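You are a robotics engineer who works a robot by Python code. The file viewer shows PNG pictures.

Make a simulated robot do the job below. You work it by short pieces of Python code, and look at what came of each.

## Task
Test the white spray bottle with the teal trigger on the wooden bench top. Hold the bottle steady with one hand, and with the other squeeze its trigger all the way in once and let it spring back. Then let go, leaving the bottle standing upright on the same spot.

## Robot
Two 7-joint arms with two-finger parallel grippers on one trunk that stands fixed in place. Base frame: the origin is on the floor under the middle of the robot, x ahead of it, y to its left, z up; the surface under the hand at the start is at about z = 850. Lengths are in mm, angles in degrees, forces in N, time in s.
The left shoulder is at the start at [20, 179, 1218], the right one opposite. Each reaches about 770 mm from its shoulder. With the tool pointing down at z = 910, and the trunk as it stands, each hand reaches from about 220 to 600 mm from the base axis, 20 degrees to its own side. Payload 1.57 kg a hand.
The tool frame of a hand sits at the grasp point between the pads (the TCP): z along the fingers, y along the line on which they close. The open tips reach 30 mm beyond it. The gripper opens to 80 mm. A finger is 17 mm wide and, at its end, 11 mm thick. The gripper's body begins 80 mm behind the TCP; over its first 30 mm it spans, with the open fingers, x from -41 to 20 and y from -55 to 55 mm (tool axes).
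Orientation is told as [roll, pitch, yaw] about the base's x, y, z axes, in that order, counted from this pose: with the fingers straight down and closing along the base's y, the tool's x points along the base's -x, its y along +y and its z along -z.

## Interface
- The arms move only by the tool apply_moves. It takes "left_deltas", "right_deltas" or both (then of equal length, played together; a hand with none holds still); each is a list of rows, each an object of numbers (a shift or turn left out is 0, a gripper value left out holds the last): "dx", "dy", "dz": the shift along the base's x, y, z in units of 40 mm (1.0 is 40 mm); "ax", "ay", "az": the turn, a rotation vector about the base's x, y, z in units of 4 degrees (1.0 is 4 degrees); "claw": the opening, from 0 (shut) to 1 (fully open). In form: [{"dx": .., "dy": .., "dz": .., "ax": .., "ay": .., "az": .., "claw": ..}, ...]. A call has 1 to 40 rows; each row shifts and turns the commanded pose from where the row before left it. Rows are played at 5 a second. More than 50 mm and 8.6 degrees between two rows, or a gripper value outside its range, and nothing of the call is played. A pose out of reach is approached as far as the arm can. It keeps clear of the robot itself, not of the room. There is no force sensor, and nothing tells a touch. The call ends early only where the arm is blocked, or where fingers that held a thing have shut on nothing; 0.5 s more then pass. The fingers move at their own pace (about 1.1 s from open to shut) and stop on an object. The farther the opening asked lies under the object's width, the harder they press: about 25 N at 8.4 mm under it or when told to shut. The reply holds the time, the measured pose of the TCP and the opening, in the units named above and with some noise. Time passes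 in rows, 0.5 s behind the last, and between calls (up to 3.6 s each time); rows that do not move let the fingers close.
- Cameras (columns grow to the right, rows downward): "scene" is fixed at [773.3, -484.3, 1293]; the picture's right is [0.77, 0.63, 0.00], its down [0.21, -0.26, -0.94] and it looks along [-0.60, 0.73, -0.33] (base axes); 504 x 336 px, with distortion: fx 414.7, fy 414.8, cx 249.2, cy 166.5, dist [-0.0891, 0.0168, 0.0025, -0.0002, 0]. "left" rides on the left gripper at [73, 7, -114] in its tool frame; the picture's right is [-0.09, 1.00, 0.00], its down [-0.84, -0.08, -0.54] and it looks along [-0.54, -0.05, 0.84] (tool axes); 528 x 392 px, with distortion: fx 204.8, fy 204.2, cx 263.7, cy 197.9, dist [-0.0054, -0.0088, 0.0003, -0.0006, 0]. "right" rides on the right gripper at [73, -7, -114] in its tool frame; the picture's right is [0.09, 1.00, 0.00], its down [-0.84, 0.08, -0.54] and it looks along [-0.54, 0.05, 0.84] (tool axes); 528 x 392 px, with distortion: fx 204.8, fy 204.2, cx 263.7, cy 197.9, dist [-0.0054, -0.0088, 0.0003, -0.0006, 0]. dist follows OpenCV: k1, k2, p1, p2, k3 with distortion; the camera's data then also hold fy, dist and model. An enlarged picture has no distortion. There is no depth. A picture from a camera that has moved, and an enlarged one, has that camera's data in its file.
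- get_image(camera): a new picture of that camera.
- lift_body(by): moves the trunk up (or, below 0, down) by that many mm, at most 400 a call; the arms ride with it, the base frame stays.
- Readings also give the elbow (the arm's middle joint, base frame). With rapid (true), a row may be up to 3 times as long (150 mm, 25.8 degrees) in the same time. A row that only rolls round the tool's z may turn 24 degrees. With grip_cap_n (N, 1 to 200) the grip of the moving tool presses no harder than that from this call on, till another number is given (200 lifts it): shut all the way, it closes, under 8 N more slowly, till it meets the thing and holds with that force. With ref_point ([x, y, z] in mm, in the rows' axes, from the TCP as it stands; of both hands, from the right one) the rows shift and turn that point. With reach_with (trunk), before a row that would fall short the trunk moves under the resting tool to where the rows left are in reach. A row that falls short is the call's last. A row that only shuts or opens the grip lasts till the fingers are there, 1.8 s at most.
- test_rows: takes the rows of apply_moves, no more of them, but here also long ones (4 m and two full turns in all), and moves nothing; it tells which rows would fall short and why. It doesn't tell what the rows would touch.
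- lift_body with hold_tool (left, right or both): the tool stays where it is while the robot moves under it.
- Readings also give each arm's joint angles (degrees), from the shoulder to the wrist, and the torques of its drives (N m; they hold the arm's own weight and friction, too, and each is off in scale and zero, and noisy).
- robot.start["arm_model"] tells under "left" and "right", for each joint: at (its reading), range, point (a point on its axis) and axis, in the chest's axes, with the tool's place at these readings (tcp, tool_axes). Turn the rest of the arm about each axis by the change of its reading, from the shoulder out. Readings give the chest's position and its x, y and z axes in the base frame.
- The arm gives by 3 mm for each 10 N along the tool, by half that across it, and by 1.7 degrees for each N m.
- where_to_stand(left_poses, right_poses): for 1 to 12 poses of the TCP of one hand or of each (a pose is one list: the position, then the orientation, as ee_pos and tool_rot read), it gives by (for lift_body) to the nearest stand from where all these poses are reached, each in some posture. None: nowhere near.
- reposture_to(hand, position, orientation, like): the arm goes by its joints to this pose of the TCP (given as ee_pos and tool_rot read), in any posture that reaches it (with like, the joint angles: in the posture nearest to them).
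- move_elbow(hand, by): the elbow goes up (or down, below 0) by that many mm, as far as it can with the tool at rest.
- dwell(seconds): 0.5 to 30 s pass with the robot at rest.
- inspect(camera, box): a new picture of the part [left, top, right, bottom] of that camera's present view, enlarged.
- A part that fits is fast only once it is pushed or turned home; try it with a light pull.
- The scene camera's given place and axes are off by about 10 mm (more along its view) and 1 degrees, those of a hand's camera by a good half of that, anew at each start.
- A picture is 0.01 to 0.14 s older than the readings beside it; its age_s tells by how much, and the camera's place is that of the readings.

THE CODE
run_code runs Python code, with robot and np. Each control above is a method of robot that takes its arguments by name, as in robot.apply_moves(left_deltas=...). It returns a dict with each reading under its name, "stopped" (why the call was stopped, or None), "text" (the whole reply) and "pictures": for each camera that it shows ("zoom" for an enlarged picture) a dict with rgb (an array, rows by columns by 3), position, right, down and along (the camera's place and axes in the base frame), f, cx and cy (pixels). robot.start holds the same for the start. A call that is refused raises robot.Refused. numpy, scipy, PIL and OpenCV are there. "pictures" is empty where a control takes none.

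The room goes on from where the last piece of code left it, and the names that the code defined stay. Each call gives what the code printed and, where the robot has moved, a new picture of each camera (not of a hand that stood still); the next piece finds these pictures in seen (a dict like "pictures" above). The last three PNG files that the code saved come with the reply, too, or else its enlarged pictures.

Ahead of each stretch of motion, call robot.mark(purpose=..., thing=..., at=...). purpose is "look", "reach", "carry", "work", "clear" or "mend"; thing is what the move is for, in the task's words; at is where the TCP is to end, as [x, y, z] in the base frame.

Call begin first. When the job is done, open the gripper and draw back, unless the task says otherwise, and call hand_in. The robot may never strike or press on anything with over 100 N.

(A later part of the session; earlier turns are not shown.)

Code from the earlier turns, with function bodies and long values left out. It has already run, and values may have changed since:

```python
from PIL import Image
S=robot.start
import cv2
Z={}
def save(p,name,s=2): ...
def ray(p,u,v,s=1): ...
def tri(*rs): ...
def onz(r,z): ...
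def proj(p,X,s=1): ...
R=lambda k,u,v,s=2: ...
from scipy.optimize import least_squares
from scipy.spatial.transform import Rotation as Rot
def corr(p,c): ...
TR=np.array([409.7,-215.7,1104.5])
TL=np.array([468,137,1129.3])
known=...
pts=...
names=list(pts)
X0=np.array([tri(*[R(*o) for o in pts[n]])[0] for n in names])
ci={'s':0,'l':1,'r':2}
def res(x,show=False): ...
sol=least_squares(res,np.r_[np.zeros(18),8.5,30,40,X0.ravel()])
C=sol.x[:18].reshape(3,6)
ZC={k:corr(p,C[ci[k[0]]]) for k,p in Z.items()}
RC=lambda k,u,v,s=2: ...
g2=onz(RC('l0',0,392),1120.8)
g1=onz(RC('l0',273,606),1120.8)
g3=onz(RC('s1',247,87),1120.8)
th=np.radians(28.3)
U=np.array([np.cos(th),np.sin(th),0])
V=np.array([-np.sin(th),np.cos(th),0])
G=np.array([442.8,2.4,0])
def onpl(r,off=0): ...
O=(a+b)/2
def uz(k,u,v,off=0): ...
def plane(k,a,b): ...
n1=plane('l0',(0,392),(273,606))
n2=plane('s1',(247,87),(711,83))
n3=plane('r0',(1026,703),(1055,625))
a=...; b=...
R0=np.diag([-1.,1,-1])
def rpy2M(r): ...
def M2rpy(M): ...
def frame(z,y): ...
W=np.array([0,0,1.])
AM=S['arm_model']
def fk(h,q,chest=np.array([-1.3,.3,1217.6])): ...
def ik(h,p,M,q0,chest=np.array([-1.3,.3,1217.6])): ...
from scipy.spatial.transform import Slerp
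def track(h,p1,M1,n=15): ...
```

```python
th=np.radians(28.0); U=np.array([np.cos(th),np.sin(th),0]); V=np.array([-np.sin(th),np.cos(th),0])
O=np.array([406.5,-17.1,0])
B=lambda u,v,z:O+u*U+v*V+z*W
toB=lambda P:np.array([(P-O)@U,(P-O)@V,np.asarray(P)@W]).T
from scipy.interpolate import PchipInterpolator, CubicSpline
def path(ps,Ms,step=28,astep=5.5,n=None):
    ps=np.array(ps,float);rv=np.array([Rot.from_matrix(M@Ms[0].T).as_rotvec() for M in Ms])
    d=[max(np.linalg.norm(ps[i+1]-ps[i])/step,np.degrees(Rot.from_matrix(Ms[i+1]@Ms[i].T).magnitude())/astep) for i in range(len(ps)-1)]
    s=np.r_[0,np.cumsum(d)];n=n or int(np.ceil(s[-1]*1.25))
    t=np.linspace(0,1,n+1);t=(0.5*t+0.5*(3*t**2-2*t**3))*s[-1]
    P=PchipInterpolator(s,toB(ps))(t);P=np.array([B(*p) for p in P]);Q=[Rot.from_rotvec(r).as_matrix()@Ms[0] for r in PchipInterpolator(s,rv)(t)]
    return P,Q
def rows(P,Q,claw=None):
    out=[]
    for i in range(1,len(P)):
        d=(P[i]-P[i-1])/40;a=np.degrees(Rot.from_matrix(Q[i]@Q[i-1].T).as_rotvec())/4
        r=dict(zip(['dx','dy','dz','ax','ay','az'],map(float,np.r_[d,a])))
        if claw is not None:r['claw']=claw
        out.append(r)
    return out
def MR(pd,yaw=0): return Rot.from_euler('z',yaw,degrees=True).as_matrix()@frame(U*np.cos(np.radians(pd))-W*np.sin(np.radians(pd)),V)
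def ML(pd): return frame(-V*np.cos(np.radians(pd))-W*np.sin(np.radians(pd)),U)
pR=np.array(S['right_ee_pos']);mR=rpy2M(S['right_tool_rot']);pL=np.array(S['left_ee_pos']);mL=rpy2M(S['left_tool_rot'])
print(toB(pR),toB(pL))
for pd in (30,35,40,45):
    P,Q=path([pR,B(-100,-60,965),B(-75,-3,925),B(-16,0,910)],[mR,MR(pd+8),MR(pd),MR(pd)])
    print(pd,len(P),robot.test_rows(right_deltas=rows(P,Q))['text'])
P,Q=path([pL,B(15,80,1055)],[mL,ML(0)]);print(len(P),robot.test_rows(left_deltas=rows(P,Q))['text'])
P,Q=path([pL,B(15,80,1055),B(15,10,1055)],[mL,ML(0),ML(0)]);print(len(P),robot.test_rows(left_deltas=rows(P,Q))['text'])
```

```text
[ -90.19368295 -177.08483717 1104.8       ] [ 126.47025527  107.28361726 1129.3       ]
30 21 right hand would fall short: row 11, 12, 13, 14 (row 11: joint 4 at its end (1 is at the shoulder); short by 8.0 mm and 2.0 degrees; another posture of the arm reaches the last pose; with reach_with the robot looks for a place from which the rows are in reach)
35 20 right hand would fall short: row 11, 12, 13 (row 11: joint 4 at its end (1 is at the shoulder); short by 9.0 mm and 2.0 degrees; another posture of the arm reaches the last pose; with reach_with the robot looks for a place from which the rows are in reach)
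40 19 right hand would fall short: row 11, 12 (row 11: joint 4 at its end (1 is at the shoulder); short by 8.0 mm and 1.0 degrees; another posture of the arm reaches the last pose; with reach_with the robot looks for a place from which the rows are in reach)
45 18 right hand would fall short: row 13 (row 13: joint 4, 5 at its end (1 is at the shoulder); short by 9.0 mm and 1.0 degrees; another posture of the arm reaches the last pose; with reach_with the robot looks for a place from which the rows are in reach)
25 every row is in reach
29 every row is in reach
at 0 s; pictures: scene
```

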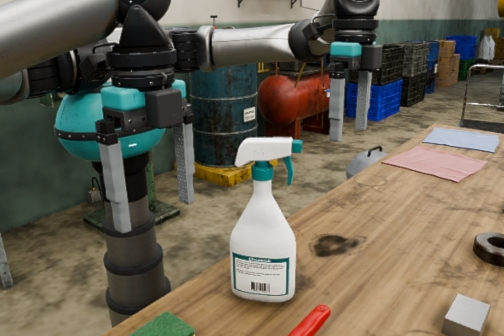

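```python
from scipy.spatial import cKDTree
pc=[]
for z in np.arange(850,1088,3.):
    a=np.interp(z,[850,948,962,1003,1035,1056,1057,1075,1076,1088],[54,54,51,30,14.2,14,16.7,16.7,11,11]);b=np.interp(z,[850,948,1035,1056,1057,1075,1076,1088],[28,28,14.2,14,16.7,16.7,11,11]);e=np.interp(z,[948,1035],[2.8,2])
    for t in np.linspace(0,2*np.pi,120): pc.append(B(a*np.sign(np.cos(t))*abs(np.cos(t))**(2/e),b*np.sign(np.sin(t))*abs(np.sin(t))**(2/e),z))
def poly(pl,hw):
    pl=np.array(pl+[pl[0]],float)
    for a,b in zip(pl[:-1],pl[1:]):
        for t in np.linspace(0,1,25):
            for v in np.linspace(-hw,hw,9): q=a+(b-a)*t;pc.append(B(q[0],v,q[1]))
poly([(-40,1081),(-33,1075),(-16,1087),(12,1088),(45,1097),(60,1099),(60,1118),(45,1122),(-23,1118),(-34,1106)],13)
poly([(32,1093),(41,1096),(47,1071),(44,1047),(38.5,1047),(39,1072)],7.5)
pc=np.array(pc)
def boxes(w=80): return [([-8.5,w/2,-80],[8.5,w/2+15,30]),([-8.5,-w/2-15,-80],[8.5,-w/2,30]),([-41,-55,-110],[20,55,-80]),([-45,-55,-210],[45,55,-110]),([20,-30,-140],[95,30,-95])]
def clear(p,M,cloud=None,w=80):
    L=((pc if cloud is None else cloud)-p)@M
    return [round(float(np.linalg.norm(np.maximum(0,np.maximum(np.array(lo)-L,L-np.array(hi))),axis=1).min()),0) for lo,hi in boxes(w)]
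print('sponge',[toB(onz(ray(ZC['rraw'],u,v),880)).round() for u,v in [(236,78),(298,84),(293,129),(234,124)]])
print('edge',[onz(ray(ZC['rraw'],u,v),850).round() for u,v in [(270,26),(500,60)]])
for pd in (30,35,40):
    P,Q=path([pR,B(-92,-85,955),B(-92,-22,915),B(-72,-2,910),B(-16,0,908)],[mR,MR(pd+10,-3),MR(pd),MR(pd),MR(pd)])
    print(pd,len(P),robot.test_rows(right_deltas=rows(P,Q))['text'])
    print([min(clear(p,M)) for p,M in zip(P,Q)],clear(P[-1],Q[-1]))
```

```text
sponge [array([-168., -191.,  880.]), array([-127., -112.,  880.]), array([ -70., -138.,  880.]), array([-112., -222.,  880.])]
edge [array([ 281., -223.,  850.]), array([280., 130., 850.])]
30 21 right hand would fall short: row 15, 16, 17 (row 15: joint 5, 7 at its end (1 is at the shoulder); short by 14.0 mm and 1.0 degrees; another posture of the arm reaches the last pose; with reach_with the robot looks for a place from which the rows are in reach)
[116.0, 116.0, 115.0, 113.0, 110.0, 106.0, 101.0, 92.0, 79.0, 64.0, 49.0, 35.0, 21.0, 10.0, 8.0, 10.0, 14.0, 13.0, 12.0, 12.0, 12.0] [12.0, 12.0, 22.0, 52.0, 54.0]
35 20 right hand would fall short: row 14, 15, 16, 19 (row 14: joint 5, 7 at its end (1 is at the shoulder); short by 7.0 mm and 1.0 degrees; another posture of the arm reaches the last pose; with reach_with the robot looks for a place from which the rows are in reach)
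[116.0, 116.0, 115.0, 112.0, 109.0, 103.0, 97.0, 83.0, 69.0, 53.0, 37.0, 23.0, 12.0, 8.0, 10.0, 15.0, 14.0, 12.0, 12.0, 12.0] [12.0, 12.0, 18.0, 47.0, 51.0]
40 19 right hand would fall short: row 14, 15, 16 (row 14: joint 5, 7 at its end (1 is at the shoulder); short by 22.0 mm and 0.0 degrees; another posture of the arm reaches the last pose; with reach_with the robot looks for a place from which the rows are in reach)
[116.0, 115.0, 113.0, 111.0, 106.0, 99.0, 88.0, 73.0, 56.0, 40.0, 26.0, 14.0, 9.0, 11.0, 15.0, 14.0, 12.0, 12.0, 12.0] [12.0, 12.0, 13.0, 41.0, 48.0]
at 0 s; pictures: scene
```

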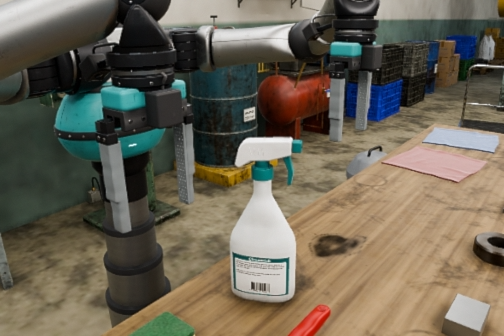

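```python
def ikm(h,p,M,q0,dz=0):
    rg=np.array(AM[h]['range']);ch=np.array([-1.3,.3,1217.6+dz])
    def f(q):
        a,Bm,_=fk(h,q,ch);m=np.minimum(q-rg[:,0],rg[:,1]-q)
        return np.r_[a-p,np.degrees(Rot.from_matrix(Bm@M.T).as_rotvec())*3,0.5*np.exp(-np.clip(m,-30,200)/12)]
    s=least_squares(f,q0,max_nfev=150);q=s.x;return q.round(0),round(np.linalg.norm(s.fun[:6]),1),round(np.minimum(q-rg[:,0],rg[:,1]-q).min()),fk(h,q,ch)[2][3].round()
for dz in (0,-80,80):
  for pd in (15,30,40):
    for fl in (0,1):
      M=MR(pd)@(np.diag([-1.,-1,1]) if fl else np.eye(3))
      q0=np.array([20,35,-45,125,-155,55,-150+180*fl.real])
      print(dz,pd,fl,*ikm('right',B(-16,0,908),M,q0,dz),'|',*ikm('right',B(-90,-10,915),M,q0,dz)[:3])
```

```text
0 15 0 [ -14.   15.  -24.  121. -173.   27. -179.] 0.1 -9 [ -25. -245.  936.] | [ -11.   48.  -45.  131. -222.   32. -109.] 0.0 -58
0 15 1 [ -20.   -5.   -9.  121. -147.   35.  -41.] 0.0 17 [ -54. -149.  936.] | [ -11.   48.  -44.  131. -222.   31.   69.] 0.0 -58
0 30 0 [  -6.   16.  -27.  126. -174.   53. -173.] 0.1 -10 [  14. -248.  933.] | [ -21.   24.  -20.  139. -171.   50. -174.] 0.0 -7
0 30 1 [ -15.  -14.   -7.  126. -166.   60.  -33.] 0.0 -2 [ -28. -107.  938.] | [ -27.   -8.   -3.  139. -156.   60.  -35.] 0.0 5
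0 40 0 [  14.   31.  -45.  127. -171.   67. -149.] 0.0 -7 [ 101. -313.  971.] | [ -10.   29.  -26.  141. -170.   67. -166.] 0.0 -6
0 40 1 [  12.   30.  -43.  127. -171.   67.   29.] 0.0 -7 [  95. -307.  966.] | [ -20.   -1.   -9.  141. -167.   74.  -19.] 0.0 -3
-80 15 0 [  -9.   15.  -23.  135. -173.   45. -176.] 0.1 -9 [  -1. -242.  853.] | [ -25.   24.  -16.  147. -170.   40. -175.] 0.0 -6
-80 15 1 [ -16.  -11.   -9.  135. -158.   53.  -33.] 0.0 6 [ -35. -118.  857.] | [ -29.   -3.   -3.  147. -148.   51.  -33.] 0.0 -3
-80 30 0 [   7.   23.  -32.  138. -171.   71. -161.] 0.0 -7 [  78. -280.  869.] | [ -10.   27.  -21.  151. -168.   70. -166.] 0.0 -7
-80 30 1 [   1.   11.  -23.  138. -171.   73.    4.] 0.0 -7 [  48. -222.  850.] | [ -17.   -4.   -6.  151. -163.   79.  -21.] 0.0 -7
-80 40 0 [  59.   46.  -81.  136. -159.   71. -115.] 0.0 5 [ 213. -367. 1026.] | [  18.   46.  -42.  151. -161.   81. -139.] 0.0 -7
-80 40 1 [  59.   46.  -81.  136. -159.   71.   65.] 0.0 5 [ 213. -367. 1026.] | [  17.   45.  -41.  151. -161.   81.   40.] 0.0 -7
80 15 0 [  -1.   30.  -48.  103. -235.   21. -101.] 0.0 -71 [  34. -308. 1036.] | [ -18.   36.  -37.  113. -246.   16.  -95.] 0.0 -82
80 15 1 [ -17.    4.  -15.  103. -133.   16.  -50.] 0.0 27 [ -42. -193. 1012.] | [ -19.   35.  -35.  114. -244.   15.   83.] 0.0 -80
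80 30 0 [ -10.   15.  -26.  112. -174.   36. -177.] 0.1 -10 [  -5. -240. 1013.] | [ -23.   23.  -21.  123. -172.   32. -177.] 0.0 -8
80 30 1 [ -17.  -11.   -6.  112. -157.   44.  -41.] 0.0 7 [ -38. -121. 1016.] | [ -29.   -4.   -3.  123. -149.   43.  -42.] 0.0 15
80 40 0 [  -3.   17.  -31.  114. -174.   52. -171.] 0.1 -10 [  28. -251. 1014.] | [ -18.   24.  -24.  127. -172.   50. -173.] 0.1 -8
80 40 1 [ -13.  -12.   -7.  114. -170.   57.  -31.] 0.0 -6 [ -18. -116. 1014.] | [ -25.   -9.   -2.  127. -161.   59.  -37.] 0.0 3
at 0 s; pictures: none, as the robot has not moved
```

```python
def scan(h,p,M,q0,dz=0,js=range(110,-31,-20)):
    rg=np.array(AM[h]['range']);ch=np.array([-1.3,.3,1217.6+dz]);q=np.array(q0,float)
    for j in js:
        def f(q):
            a,Bm,_=fk(h,q,ch);return np.r_[a-p,np.degrees(Rot.from_matrix(Bm@M.T).as_rotvec())*3,(q[0]-j)*0.1]
        s=least_squares(f,q);q=s.x
        print('  ',q.round(0),round(np.linalg.norm(s.fun[:6]),1),round(np.minimum(q-rg[:,0],rg[:,1]-q).min()),fk(h,q,ch)[2][3].round())
for pd in (35,45):
    for p in (B(-16,0,908),B(-90,-10,915)):
        print(pd,p);scan('right',p,MR(pd),[90,45,-110,125,-135,65,-100])
```

```text
35 [392.37283851 -24.611545   908.        ]
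   [ 110.   -7. -168.  127. -189.   70.  -15.] 0.0 -25 [ 299. -138. 1290.]
   [  90.   31. -137.  127. -188.   62.  -64.] 0.0 -24 [ 278. -313. 1197.]
   [  70.   43. -113.  127. -185.   60.  -88.] 0.0 -21 [ 233. -357. 1128.]
   [  50.   46.  -91.  127. -182.   59. -106.] 0.0 -18 [ 190. -367. 1073.]
   [  30.   43.  -68.  127. -179.   59. -124.] 0.0 -15 [ 144. -358. 1023.]
   [  10.   32.  -44.  127. -176.   60. -148.] 0.0 -12 [  83. -317.  968.]
   [ -10.   -3.  -15.  127. -171.   65. -196.] 0.0 -24 [  -5. -156.  927.]
   [ -13.  -29.   -0.  127. -171.   70. -227.] 0.1 -55 [-13. -38. 963.]
35 [331.72943227 -68.18191658 915.        ]
   [ 108.  -17. -180.  140. -193.   89.   -2.] 0.0 -33 [ 293.  -94. 1275.]
   [  90.   41. -145.  140. -198.   69.  -65.] 0.0 -34 [ 251. -356. 1194.]
   [  70.   54. -121.  140. -195.   64.  -86.] 0.0 -31 [ 195. -399. 1138.]
   [  50.   58.  -99.  140. -192.   61. -100.] 0.0 -28 [ 153. -410. 1099.]
   [  30.   57.  -77.  140. -189.   58. -113.] 0.0 -25 [ 114. -409. 1065.]
   [  10.   52.  -55.  140. -184.   57. -129.] 0.0 -20 [  69. -395. 1027.]
   [ -10.   37.  -31.  140. -175.   57. -155.] 0.0 -11 [   1. -342.  976.]
   [ -25.  -17.   -0.  140. -161.   71. -221.] 0.0 -49 [-72. -94. 953.]
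45 [392.37283851 -24.611545   908.        ]
   [ 110.   11. -154.  127. -177.   53.  -41.] 0.0 -13 [ 298. -221. 1292.]
   [  90.   34. -128.  127. -168.   57.  -79.] 0.0 -4 [ 273. -323. 1200.]
   [  70.   42. -105.  127. -165.   61. -101.] 0.0 -1 [ 237. -353. 1130.]
   [  50.   43.  -83.  127. -164.   65. -118.] 0.0 0 [ 199. -357. 1071.]
   [  30.   38.  -60.  127. -165.   70. -136.] 0.0 -1 [ 153. -338. 1012.]
   [  10.   22.  -36.  127. -168.   76. -161.] 0.0 -4 [  89. -273.  950.]
   [  -7.  -33.   -0.  127. -184.   81. -224.] 0.0 -52 [ 16. -19. 973.]
   [  -7.  -33.   -0.  127. -184.   81. -225.] 0.1 -53 [ 15. -19. 973.]
45 [331.72943227 -68.18191658 915.        ]
   [ 110.   17. -160.  141. -186.   64.  -41.] 0.0 -22 [ 292. -257. 1289.]
   [  90.   45. -134.  141. -178.   63.  -79.] 0.0 -14 [ 240. -369. 1198.]
   [  70.   53. -112.  141. -174.   64.  -97.] 0.0 -10 [ 198. -397. 1141.]
   [  50.   56.  -90.  141. -171.   66. -111.] 0.0 -7 [ 162. -403. 1097.]
   [  30.   53.  -69.  141. -169.   68. -125.] 0.0 -5 [ 125. -397. 1054.]
   [  10.   45.  -46.  141. -168.   71. -142.] 0.0 -4 [  76. -370. 1004.]
   [ -10.   19.  -21.  141. -168.   79. -175.] 0.0 -4 [  -4. -263.  938.]
   [ -18.  -24.   -0.  141. -174.   86. -222.] 0.1 -50 [-35. -60. 956.]
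at 0 s; pictures: none, as the robot has not moved
```

```python
for pd,pe in ((52,48),(55,50),(58,52)):
    P,Q=path([pR,B(-88,-95,965),B(-90,-30,925),B(-68,-2,922),B(-24,0,922)],[mR,MR(pd+6,-4),MR(pd),MR(pd),MR(pe)])
    print(pd,len(P),robot.test_rows(right_deltas=rows(P,Q))['text'])
    print([min(clear(p,M)) for p,M in zip(P,Q)],clear(P[-1],Q[-1]))
    q=np.array(AM['right']['at'])
    for p,M in zip(P,Q):
        q,e=ik('right',p,M,q)
        if pd==55: print(toB(p).round(),q.round(),round(e,1))
```

```text
52 18 every row is in reach
[116.0, 115.0, 112.0, 108.0, 102.0, 95.0, 81.0, 65.0, 48.0, 32.0, 19.0, 10.0, 11.0, 13.0, 15.0, 13.0, 12.0, 12.0] [12.0, 12.0, 18.0, 44.0, 54.0]
55 17 every row is in reach
[116.0, 114.0, 110.0, 106.0, 98.0, 88.0, 71.0, 54.0, 37.0, 23.0, 11.0, 12.0, 13.0, 16.0, 13.0, 12.0, 12.0] [12.0, 12.0, 16.0, 41.0, 53.0]
[ -90. -177. 1105.] [  91.   51.  -73.  100.  -86.  108. -131.] 0.0
[ -90. -175. 1094.] [  90.   53.  -73.  103.  -88.  105. -132.] 0.0
[ -89. -172. 1080.] [  88.   55.  -73.  107.  -90.  100. -133.] 0.0
[ -89. -166. 1064.] [  85.   58.  -73.  112.  -94.   96. -134.] 0.0
[ -89. -158. 1047.] [  83.   60.  -74.  117.  -98.   90. -135.] 0.0
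[ -88. -148. 1029.] [  80.   62.  -75.  122. -102.   85. -135.] 0.0
[ -88. -135. 1011.] [  76.   63.  -76.  126. -108.   80. -135.] 0.0
[ -88. -121.  993.] [  73.   64.  -78.  130. -115.   75. -133.] 0.0
[ -88. -105.  976.] [  69.   64.  -80.  133. -122.   71. -131.] 0.0
[-88. -89. 959.] [  66.   63.  -82.  135. -130.   68. -129.] 0.0
[-89. -66. 942.] [  62.   61.  -84.  137. -139.   67. -125.] 0.0
[-90. -43. 929.] [  58.   58.  -85.  138. -147.   67. -121.] 0.0
[-88. -21. 924.] [  57.   54.  -86.  139. -150.   71. -118.] 0.0
[-72.  -3. 922.] [  57.   48.  -86.  136. -151.   74. -117.] 0.0
[-55.  -1. 922.] [  58.   46.  -86.  134. -151.   73. -117.] 0.0
[-39.  -0. 922.] [  57.   44.  -86.  131. -153.   72. -117.] 0.0
[-24.  -0. 922.] [  57.   43.  -85.  129. -155.   70. -117.] 0.0
58 16 every row is in reach
[116.0, 113.0, 109.0, 103.0, 94.0, 79.0, 61.0, 43.0, 27.0, 14.0, 12.0, 14.0, 16.0, 14.0, 12.0, 12.0] [12.0, 12.0, 13.0, 38.0, 52.0]
at 0 s; pictures: scene
```

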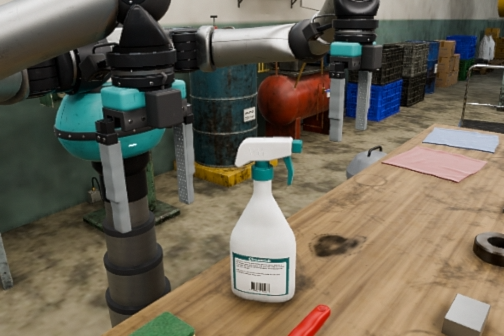

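```python
PR,QR=path([pR,B(-90,-95,965),B(-93,-30,925),B(-72,-1,922)],[mR,MR(59,-4),MR(53),MR(53)],n=24)
PL,QL=path([pL,B(15,70,1055)],[mL,ML(0)],n=24)
cr=[min(clear(p,M)) for p,M in zip(PR,QR)];cl=[min(clear(p,M)) for p,M in zip(PL,QL)];print(cr,cl)
t=robot.test_rows(right_deltas=rows(PR,QR),left_deltas=rows(PL,QL))['text'];print(t)
if 'every row' in t and 'short' not in t and min(cr)>8 and min(cl)>20:
    robot.mark(purpose='reach',thing='white spray bottle',at=PR[-1].tolist())
    r=robot.apply_moves(right_deltas=rows(PR,QR),left_deltas=rows(PL,QL));print(r['text'])
    cR=(PR[-1],QR[-1]);cL=(PL[-1],QL[-1])
    print(toB(np.array(r['right_ee_pos'])),toB(np.array(r['left_ee_pos'])))
```

```text
[116.0, 115.0, 114.0, 112.0, 110.0, 107.0, 103.0, 99.0, 93.0, 84.0, 74.0, 64.0, 53.0, 43.0, 34.0, 26.0, 18.0, 13.0, 13.0, 14.0, 15.0, 15.0, 14.0, 15.0, 18.0] [60.0, 57.0, 54.0, 51.0, 47.0, 42.0, 37.0, 32.0, 29.0, 26.0, 25.0, 24.0, 23.0, 23.0, 23.0, 22.0, 20.0, 20.0, 21.0, 22.0, 23.0, 25.0, 27.0, 28.0, 29.0]
every row is in reach
at 0 s; pictures: scene
```

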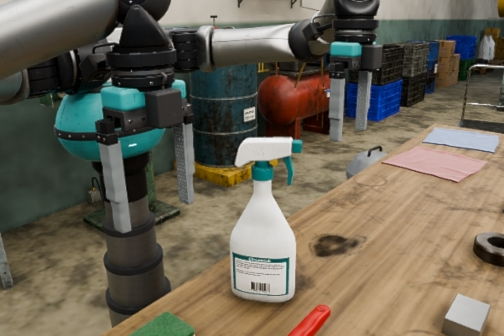

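```python
PL,QL=path([pL,B(15,70,1055)],[mL,ML(0)],n=24)
PL=PL+np.outer(14*np.sin(np.linspace(0,np.pi,25)),V)
cl=[min(clear(p,M)) for p,M in zip(PL,QL)];print(cl)
t=robot.test_rows(right_deltas=rows(PR,QR),left_deltas=rows(PL,QL))['text'];print(t)
if 'every row' in t and 'short' not in t and min(cl)>25:
    robot.mark(purpose='reach',thing='white spray bottle',at=PR[-1].tolist())
    r=robot.apply_moves(right_deltas=rows(PR,QR),left_deltas=rows(PL,QL));print(r['text'])
    cR=(PR[-1],QR[-1]);cL=(PL[-1],QL[-1])
    print(toB(np.array(r['right_ee_pos'])),toB(np.array(r['left_ee_pos'])))
```

```text
[60.0, 59.0, 57.0, 55.0, 53.0, 49.0, 46.0, 43.0, 40.0, 39.0, 39.0, 38.0, 37.0, 37.0, 36.0, 34.0, 32.0, 31.0, 31.0, 31.0, 30.0, 30.0, 30.0, 30.0, 29.0]
every row is in reach
time: 5.2
left_ee_pos: [386.6, 52.4, 1054.2]
left_tool_rot: [-125.2, -89.8, 63.1]
left_gripper_width: 80.1
left_joint angles: [48.8, 67.7, -78.4, 122.4, -138.9, -15.1, -159.3]
left_joint torques: [8.27, 4.32, 7.3, 2.76, 0.23, -1.26, 0.11]
left_elbow: [126.5, 436.5, 1130.7]
right_ee_pos: [343.4, -51.0, 921.0]
right_tool_rot: [0.3, -36.9, 27.8]
right_gripper_width: 79.9
right_joint angles: [57.4, 48.6, -88.3, 137.4, -154.4, 72.9, -114.5]
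right_joint torques: [8.06, 1.62, 4.3, 2.72, -0.46, -0.16, -0.11]
right_elbow: [198.9, -378.2, 1102.6]
left joints allow a turn about the tool's z of: [30.0, -360.0]
right joints allow a turn about the tool's z of: [330.0, -110.0]
trunk travel left (down, up): [-271.0, 299.0]
chest position: [-0.2, 0.4, 1217.8]
chest axes: [[1.0, 0.0, -0.0001], [0.0, 1.0, -0.0001], [0.0001, 0.0001, 1.0]]
[-7.16290791e+01 -3.08267786e-01  9.21000000e+02] [  15.05761652   70.7073418  1054.2       ]
at 5 s; pictures: scene, right, left
```

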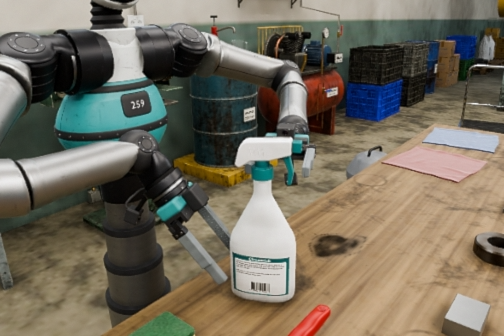

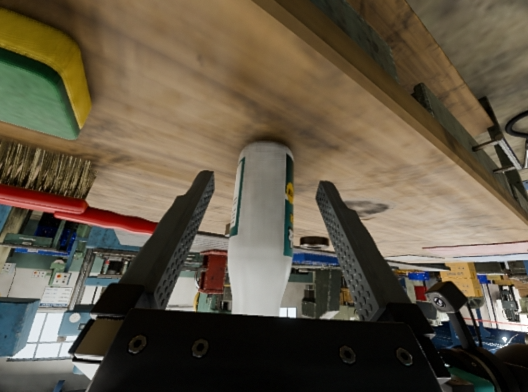

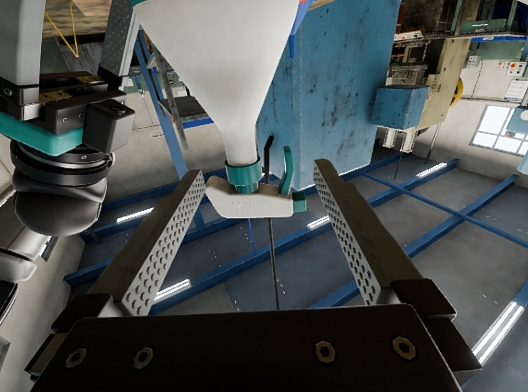

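```python
def look(cam,box,name,over=True):
    p=corr(robot.inspect(camera=cam,box=box)['pictures']['zoom'],C[ci[cam[0]]]);ZC[name]=p
    im=cv2.resize(p['rgb'],None,fx=2,fy=2,interpolation=cv2.INTER_CUBIC)
    if over:
        m=np.zeros(im.shape[:2],np.uint8)
        for u,v in proj(p,pc,2): cv2.circle(m,(int(round(u)),int(round(v))),0,255,-1)
        m=cv2.morphologyEx(m,cv2.MORPH_CLOSE,cv2.getStructuringElement(cv2.MORPH_ELLIPSE,(25,25)))
        cs,_=cv2.findContours(m,cv2.RETR_EXTERNAL,cv2.CHAIN_APPROX_NONE);cv2.drawContours(im,cs,-1,(255,0,0),1)
    Image.fromarray(im).save(name+'.png')
look('left',[190,130,330,235],'l2');look('right',[150,130,390,310],'r2');look('scene',[120,120,360,310],'s3')
```

```text
at 5 s; pictures: l2.png, r2.png, s3.png
```

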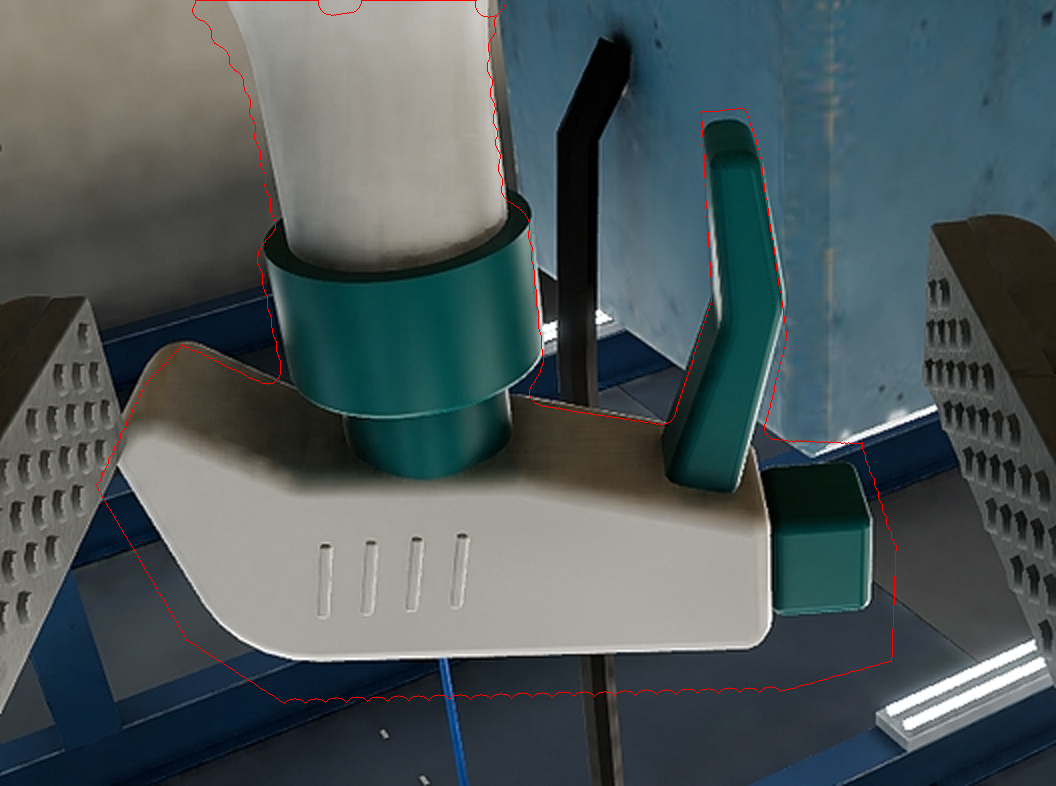

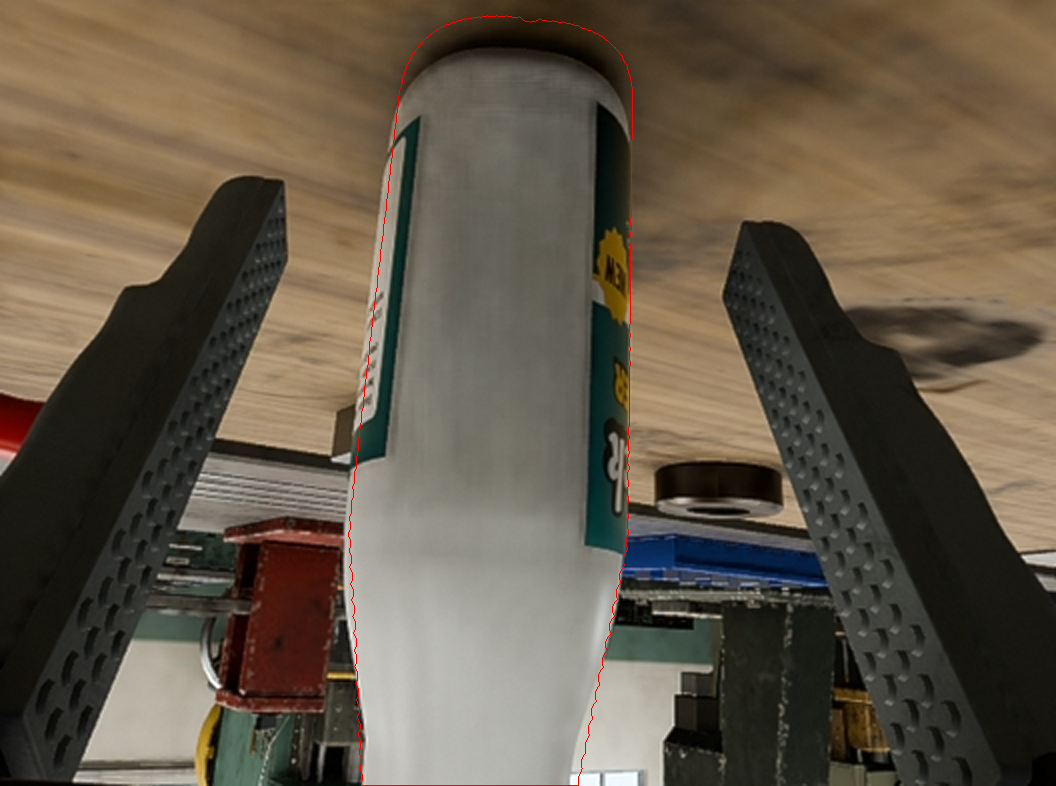

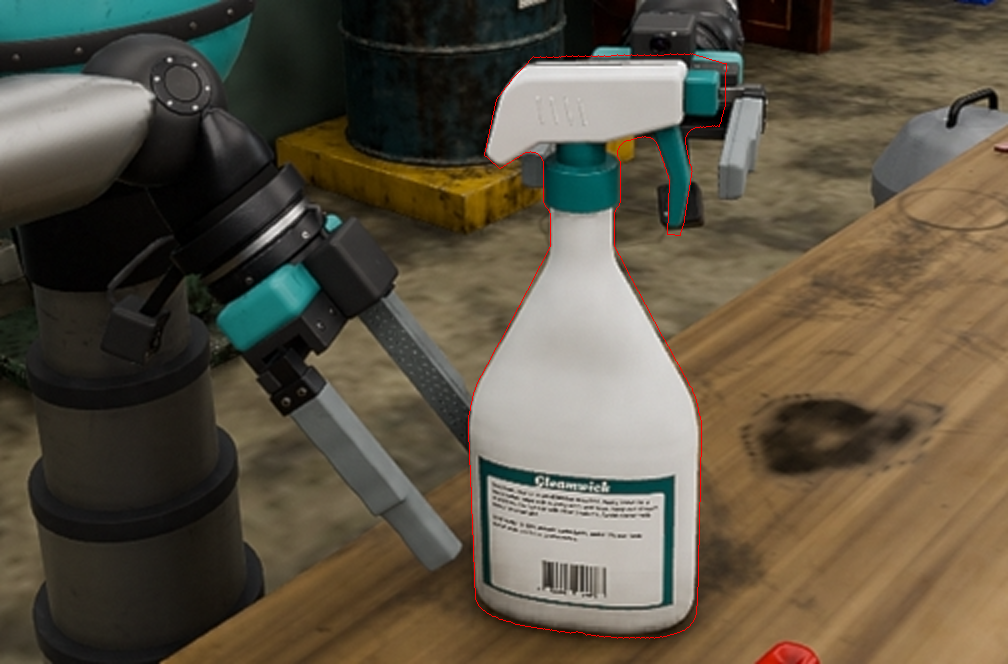

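```python
P,Q=path([cR[0],B(-21,-1,922)],[cR[1],MR(48)],n=5)
print(clear(P[-1],Q[-1]))
rr=rows(P,Q)+[{'claw':0.0}]
t=robot.test_rows(right_deltas=rr)['text'];print(t)
if 'short' not in t:
    robot.mark(purpose='reach',thing='white spray bottle',at=P[-1].tolist())
    r=robot.apply_moves(right_deltas=rr,grip_cap_n=20);print(r['text']);cR=(P[-1],Q[-1])
    print(toB(np.array(r['right_ee_pos'])),toB(np.array(r['left_ee_pos'])))
    look('left',[190,130,330,235],'l3');look('scene',[120,120,360,310],'s4')
```

```text
[11.0, 13.0, 15.0, 42.0, 52.0]
every row is in reach
time: 7.7
left_ee_pos: [386.8, 52.6, 1054.4]
left_tool_rot: [-92.0, -89.9, 30.0]
left_gripper_width: 80.1
left_joint angles: [48.8, 67.8, -78.4, 122.5, -138.8, -15.0, -159.3]
left_joint torques: [9.03, 4.19, 7.25, 2.76, 0.17, -1.16, 0.2]
left_elbow: [126.5, 436.5, 1130.7]
right_ee_pos: [387.6, -27.6, 923.1]
right_tool_rot: [0.3, -41.9, 27.8]
right_gripper_width: 56.7
right_joint angles: [57.9, 43.4, -87.1, 128.8, -157.1, 68.2, -115.4]
right_joint torques: [8.73, 0.97, 4.75, 2.76, -0.67, -0.14, -0.11]
right_elbow: [215.9, -360.5, 1098.2]
right joints allow a turn about the tool's z of: [330.0, -100.0]
trunk travel left (down, up): [-271.0, 299.0]
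chest position: [-0.3, 0.3, 1217.8]
chest axes: [[1.0, 0.0, 0.0], [0.0, 1.0, 0.0], [0.0, 0.0, 1.0]]
[-2.16171609e+01 -3.97937188e-01  9.23100000e+02] [  15.32810035   70.79003701 1054.4       ]
at 8 s; pictures: scene, right, left, l3.png, s4.png
```

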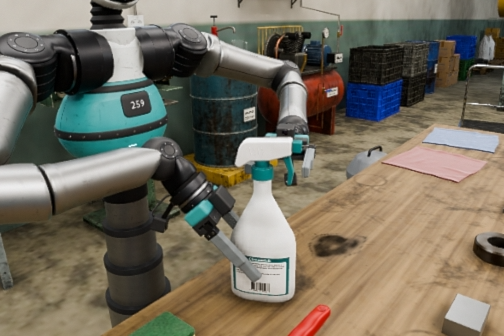

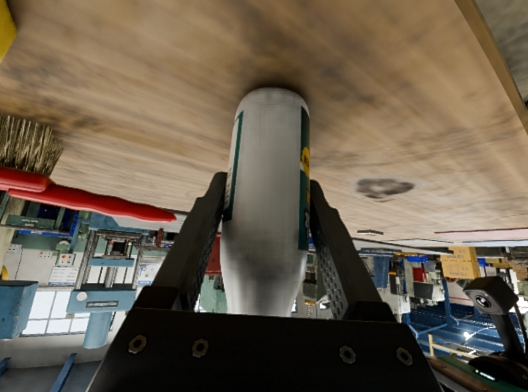

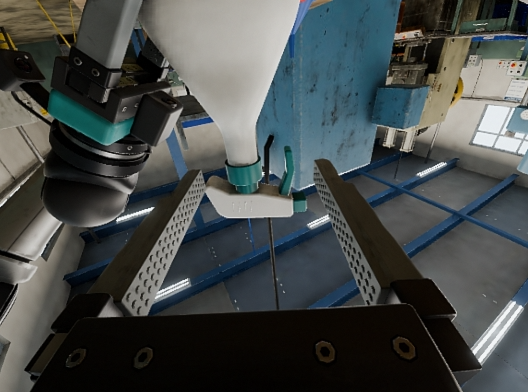

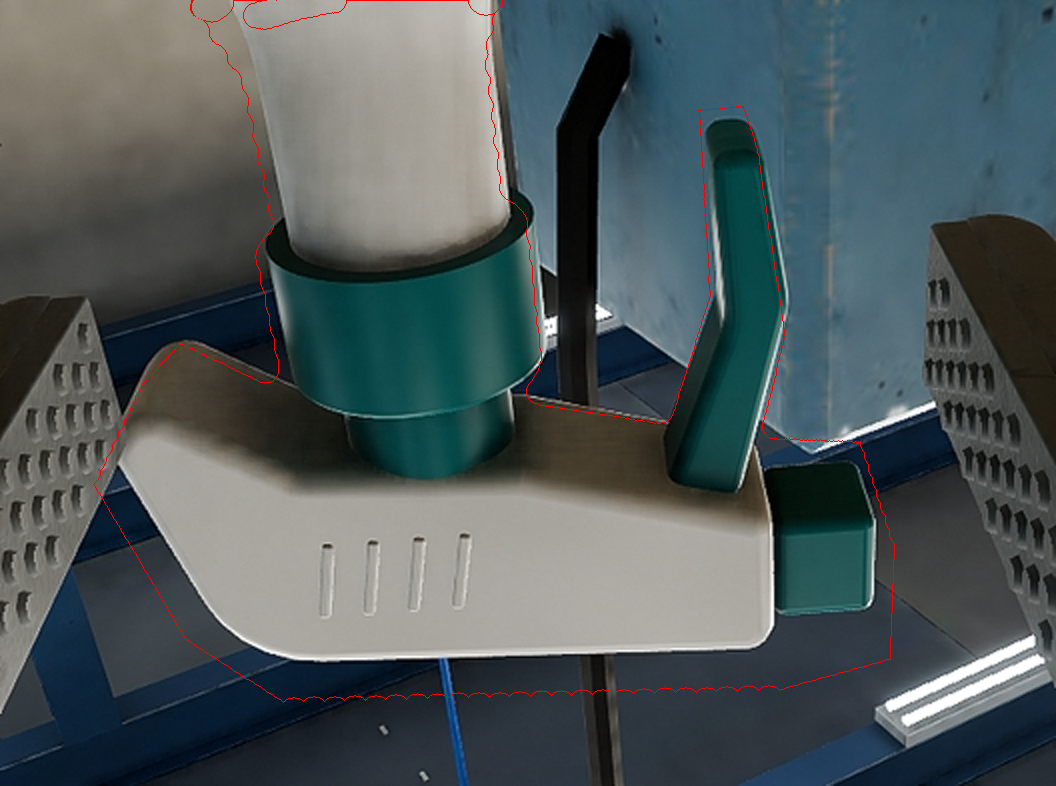

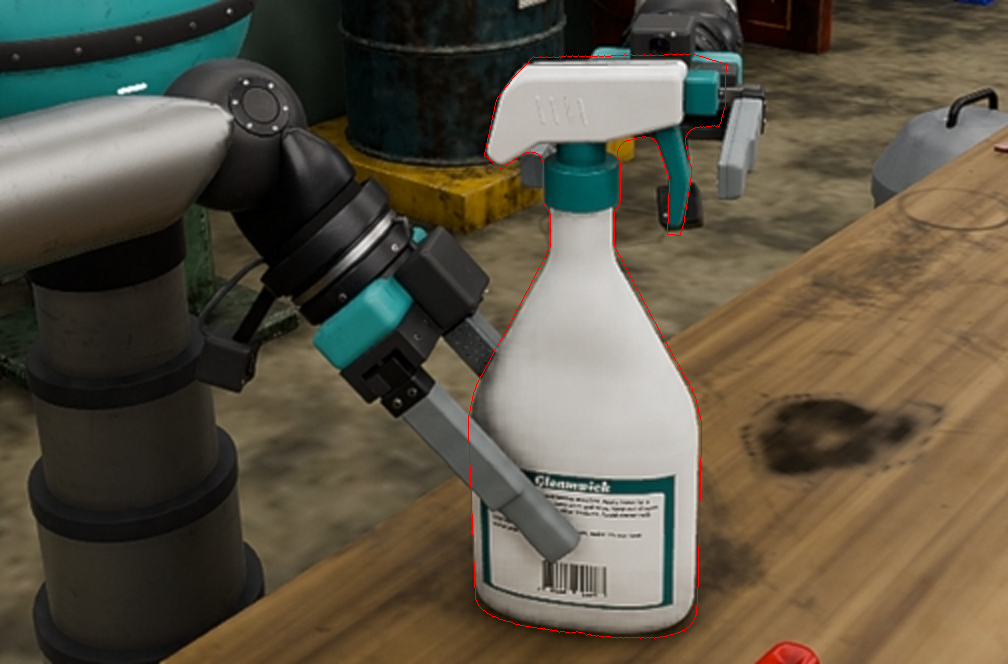

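```python
P,Q=path([cL[0],B(14.8,9,1056)],[cL[1],ML(0)],n=5)
print([min(clear(p,M)) for p,M in zip(P,Q)])
rr=rows(P,Q)
t=robot.test_rows(left_deltas=rr+[dict(dx=-U[0]*.3,dy=-U[1]*.3)])['text'];print(t)
if 'short' not in t:
    robot.mark(purpose='reach',thing='teal trigger',at=P[-1].tolist())
    r=robot.apply_moves(left_deltas=rr);print(r['text']);cL=(P[-1],Q[-1])
    print(toB(np.array(r['right_ee_pos'])),toB(np.array(r['left_ee_pos'])))
    look('left',[170,130,360,272],'l4',False);look('scene',[216,130,318,198],'s5',False)
```

```text
[29.0, 21.0, 12.0, 8.0, 8.0, 9.0]
every row is in reach
time: 9.1
left_ee_pos: [416.0, -2.1, 1055.0]
left_tool_rot: [-106.6, -89.9, 44.7]
left_gripper_width: 80.1
left_joint angles: [46.9, 54.9, -72.2, 117.7, -136.6, -5.5, -162.9]
left_joint torques: [11.03, 3.12, 7.28, 3.16, 0.12, -1.06, 0.17]
left_elbow: [165.0, 404.8, 1095.7]
right_ee_pos: [387.6, -27.6, 923.1]
right_tool_rot: [0.3, -41.9, 27.8]
right_gripper_width: 56.5
right_joint angles: [57.9, 43.3, -87.1, 128.8, -157.1, 68.2, -115.4]
right_joint torques: [8.8, 1.6, 4.66, 2.75, -0.5, -0.35, -0.09]
right_elbow: [215.9, -360.5, 1098.2]
left joints allow a turn about the tool's z of: [30.0, -360.0]
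trunk travel left (down, up): [-271.0, 299.0]
chest position: [-0.3, 0.3, 1217.8]
chest axes: [[1.0, 0.0, 0.0], [0.0, 1.0, 0.0], [0.0, 0.0, 1.0]]
[-2.16171609e+01 -3.97937188e-01  9.23100000e+02] [  15.43007557    8.78423405 1055.        ]
at 9 s; pictures: scene, left, l4.png, s5.png
```

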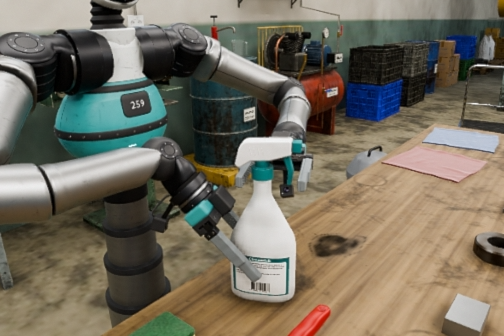

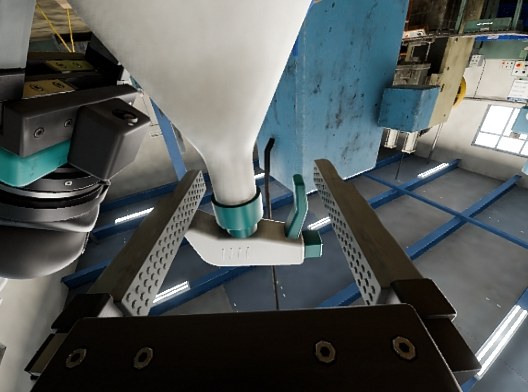

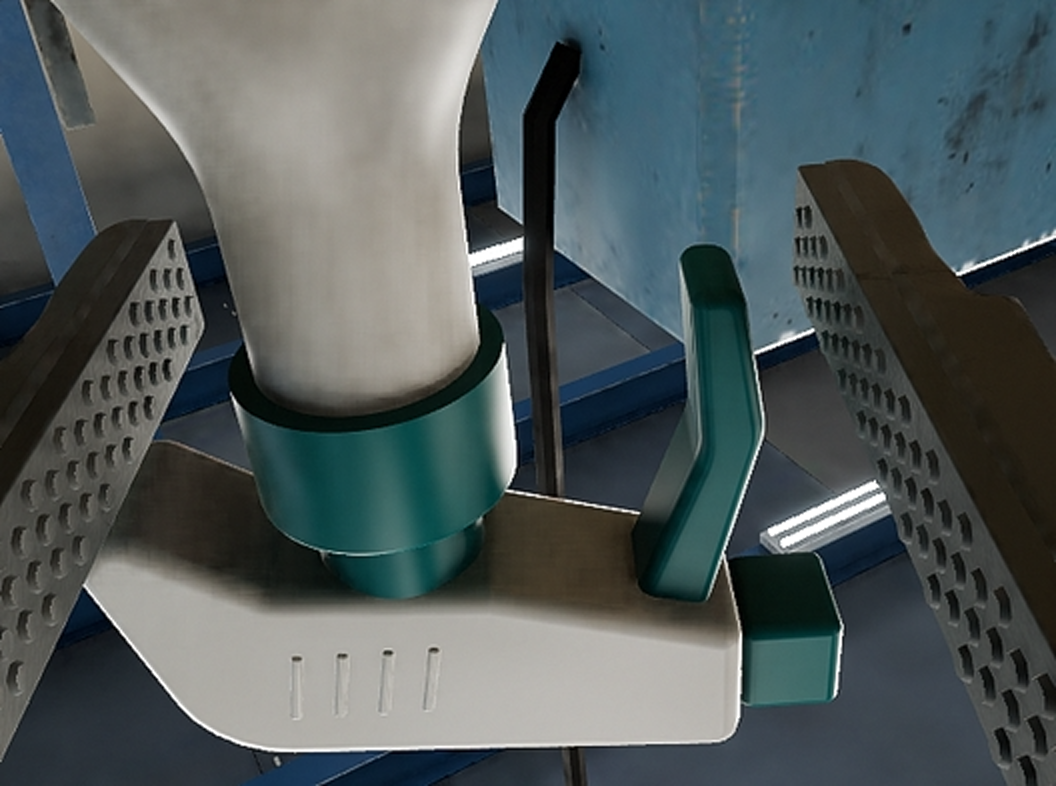

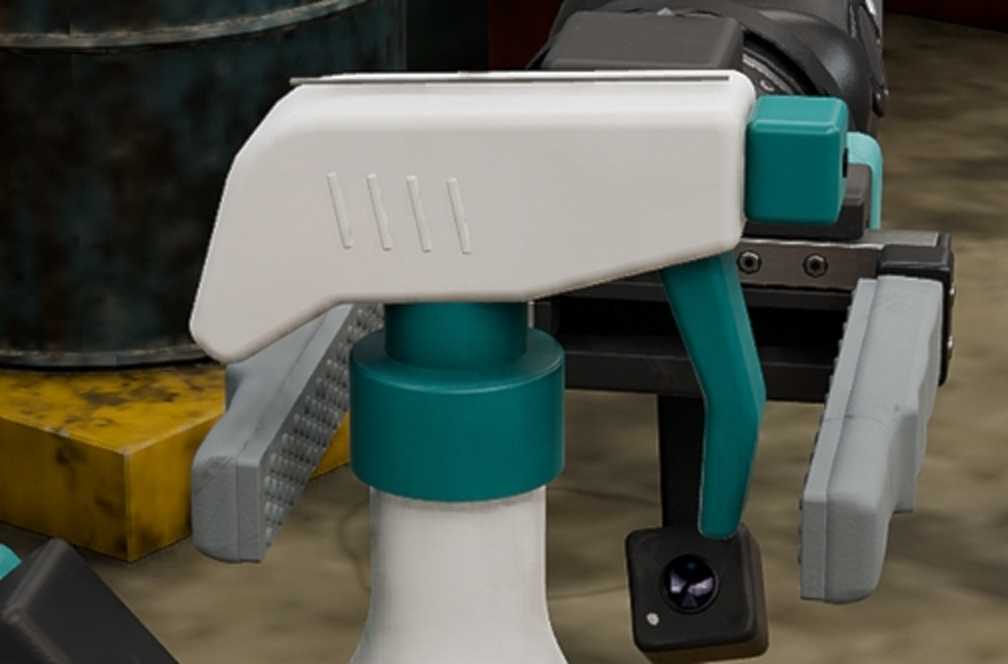

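```python
def du(d,w): return dict(dx=float(U[0]*d/40),dy=float(U[1]*d/40),claw=w/80)
seq=[(-0.3,70),(-0.5,62),(-1.7,57),(-2.1,52),(-2.1,47)]
tot=sum(d for d,_ in seq)
robot.mark(purpose='work',thing='teal trigger',at=(cL[0]+tot*U).tolist())
r=robot.apply_moves(left_deltas=[du(*s) for s in seq]);print(r['text']);cL=(cL[0]+tot*U,cL[1])
print(toB(np.array(r['right_ee_pos'])),toB(np.array(r['left_ee_pos'])))
look('left',[170,130,360,272],'l5',False);look('scene',[216,130,318,198],'s6',False)
```

```text
time: 11.5
left_ee_pos: [411.8, -4.7, 1054.4]
left_tool_rot: [-46.0, -89.6, -16.1]
left_gripper_width: 50.4
left_joint angles: [45.3, 54.9, -70.8, 118.9, -136.6, -4.2, -163.5]
left_joint torques: [13.7, 3.06, 9.63, 4.22, 0.14, -2.48, 0.09]
left_elbow: [159.7, 401.9, 1089.2]
right_ee_pos: [387.8, -27.6, 923.1]
right_tool_rot: [0.3, -41.9, 27.8]
right_gripper_width: 56.5
right_joint angles: [57.8, 43.4, -87.1, 128.8, -157.3, 68.1, -115.3]
right_joint torques: [8.74, 0.89, 4.26, 3.03, -0.53, -0.02, -0.07]
right_elbow: [215.6, -359.5, 1096.1]
left joints allow a turn about the tool's z of: [30.0, -360.0]
trunk travel left (down, up): [-271.0, 299.0]
chest position: [-0.1, 0.3, 1217.8]
chest axes: [[1.0, 0.0, -0.0001], [0.0, 1.0, 0.0], [0.0001, 0.0, 1.0]]
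[-2.14405714e+01 -4.91831501e-01  9.23100000e+02] [  10.50106962    8.46035087 1054.4       ]
at 12 s; pictures: scene, left, l5.png, s6.png
```

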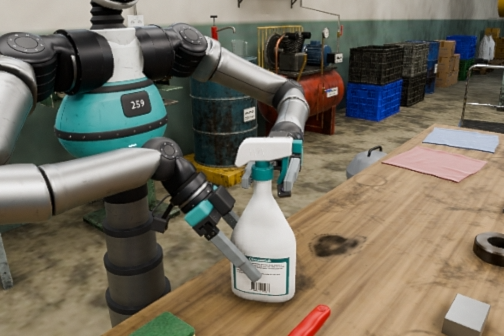

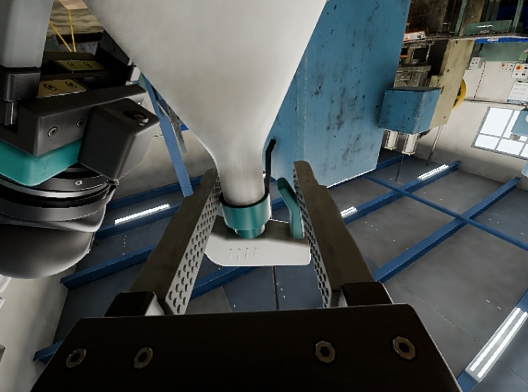

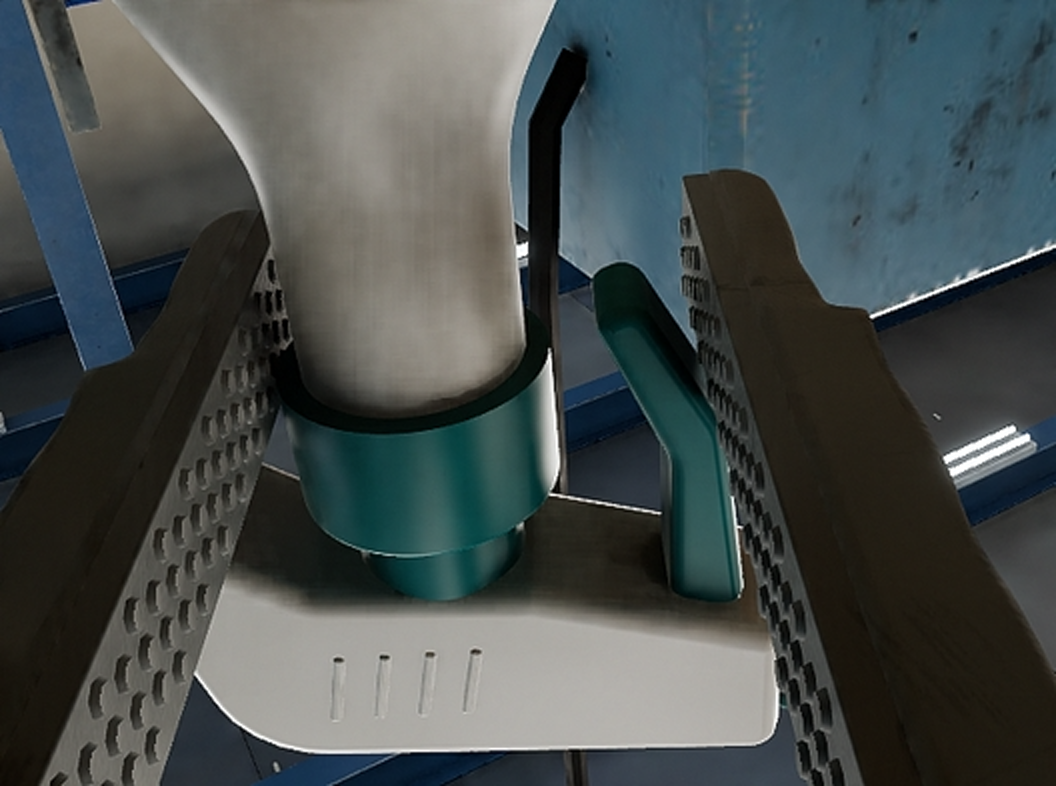

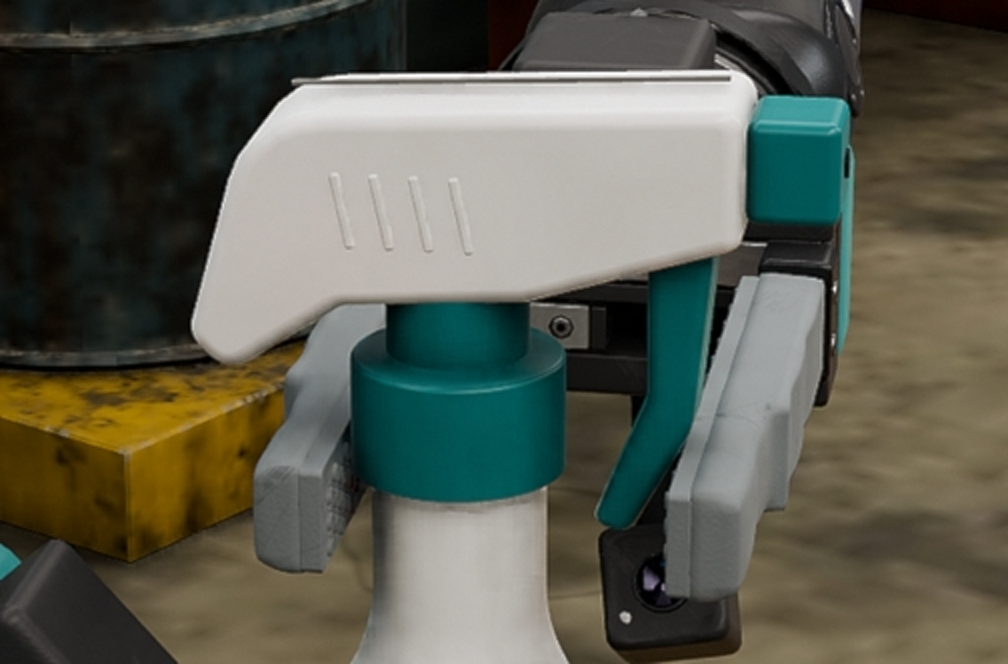

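```python
seq=[(-1.2,42),(-0.8,37)]
tot=sum(d for d,_ in seq)
robot.mark(purpose='work',thing='teal trigger',at=(cL[0]+tot*U).tolist())
r=robot.apply_moves(left_deltas=[du(*s) for s in seq]);print(r['text']);cL=(cL[0]+tot*U,cL[1])
print(toB(np.array(r['right_ee_pos'])),toB(np.array(r['left_ee_pos'])))
look('left',[170,130,360,272],'l6',False);look('scene',[216,130,318,198],'s7',False)
```

```text
time: 12.8
left_ee_pos: [408.4, -5.3, 1055.5]
left_tool_rot: [-8.6, -89.4, -53.4]
left_gripper_width: 49.9
left_joint angles: [44.2, 54.7, -69.6, 119.6, -136.7, -3.2, -164.1]
left_joint torques: [13.79, 0.5, 10.67, 5.66, 0.11, -3.63, 0.1]
left_elbow: [162.3, 402.0, 1087.9]
right_ee_pos: [387.6, -27.8, 923.6]
right_tool_rot: [0.4, -41.9, 27.7]
right_gripper_width: 56.5
right_joint angles: [57.8, 43.5, -87.1, 129.0, -157.2, 68.0, -115.3]
right_joint torques: [8.39, 1.38, 4.51, 2.29, -0.48, -0.33, -0.11]
right_elbow: [215.6, -359.5, 1096.1]
left joints allow a turn about the tool's z of: [30.0, -360.0]
trunk travel left (down, up): [-271.0, 299.0]
chest position: [-0.0, 0.2, 1217.8]
chest axes: [[1.0, 0.0, -0.0003], [0.0, 1.0, 0.0001], [0.0003, -0.0001, 1.0]]
[-2.17110552e+01 -5.74526707e-01  9.23600000e+02] [   7.21736487    9.52678563 1055.5       ]
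at 13 s; pictures: scene, left, l6.png, s7.png
```

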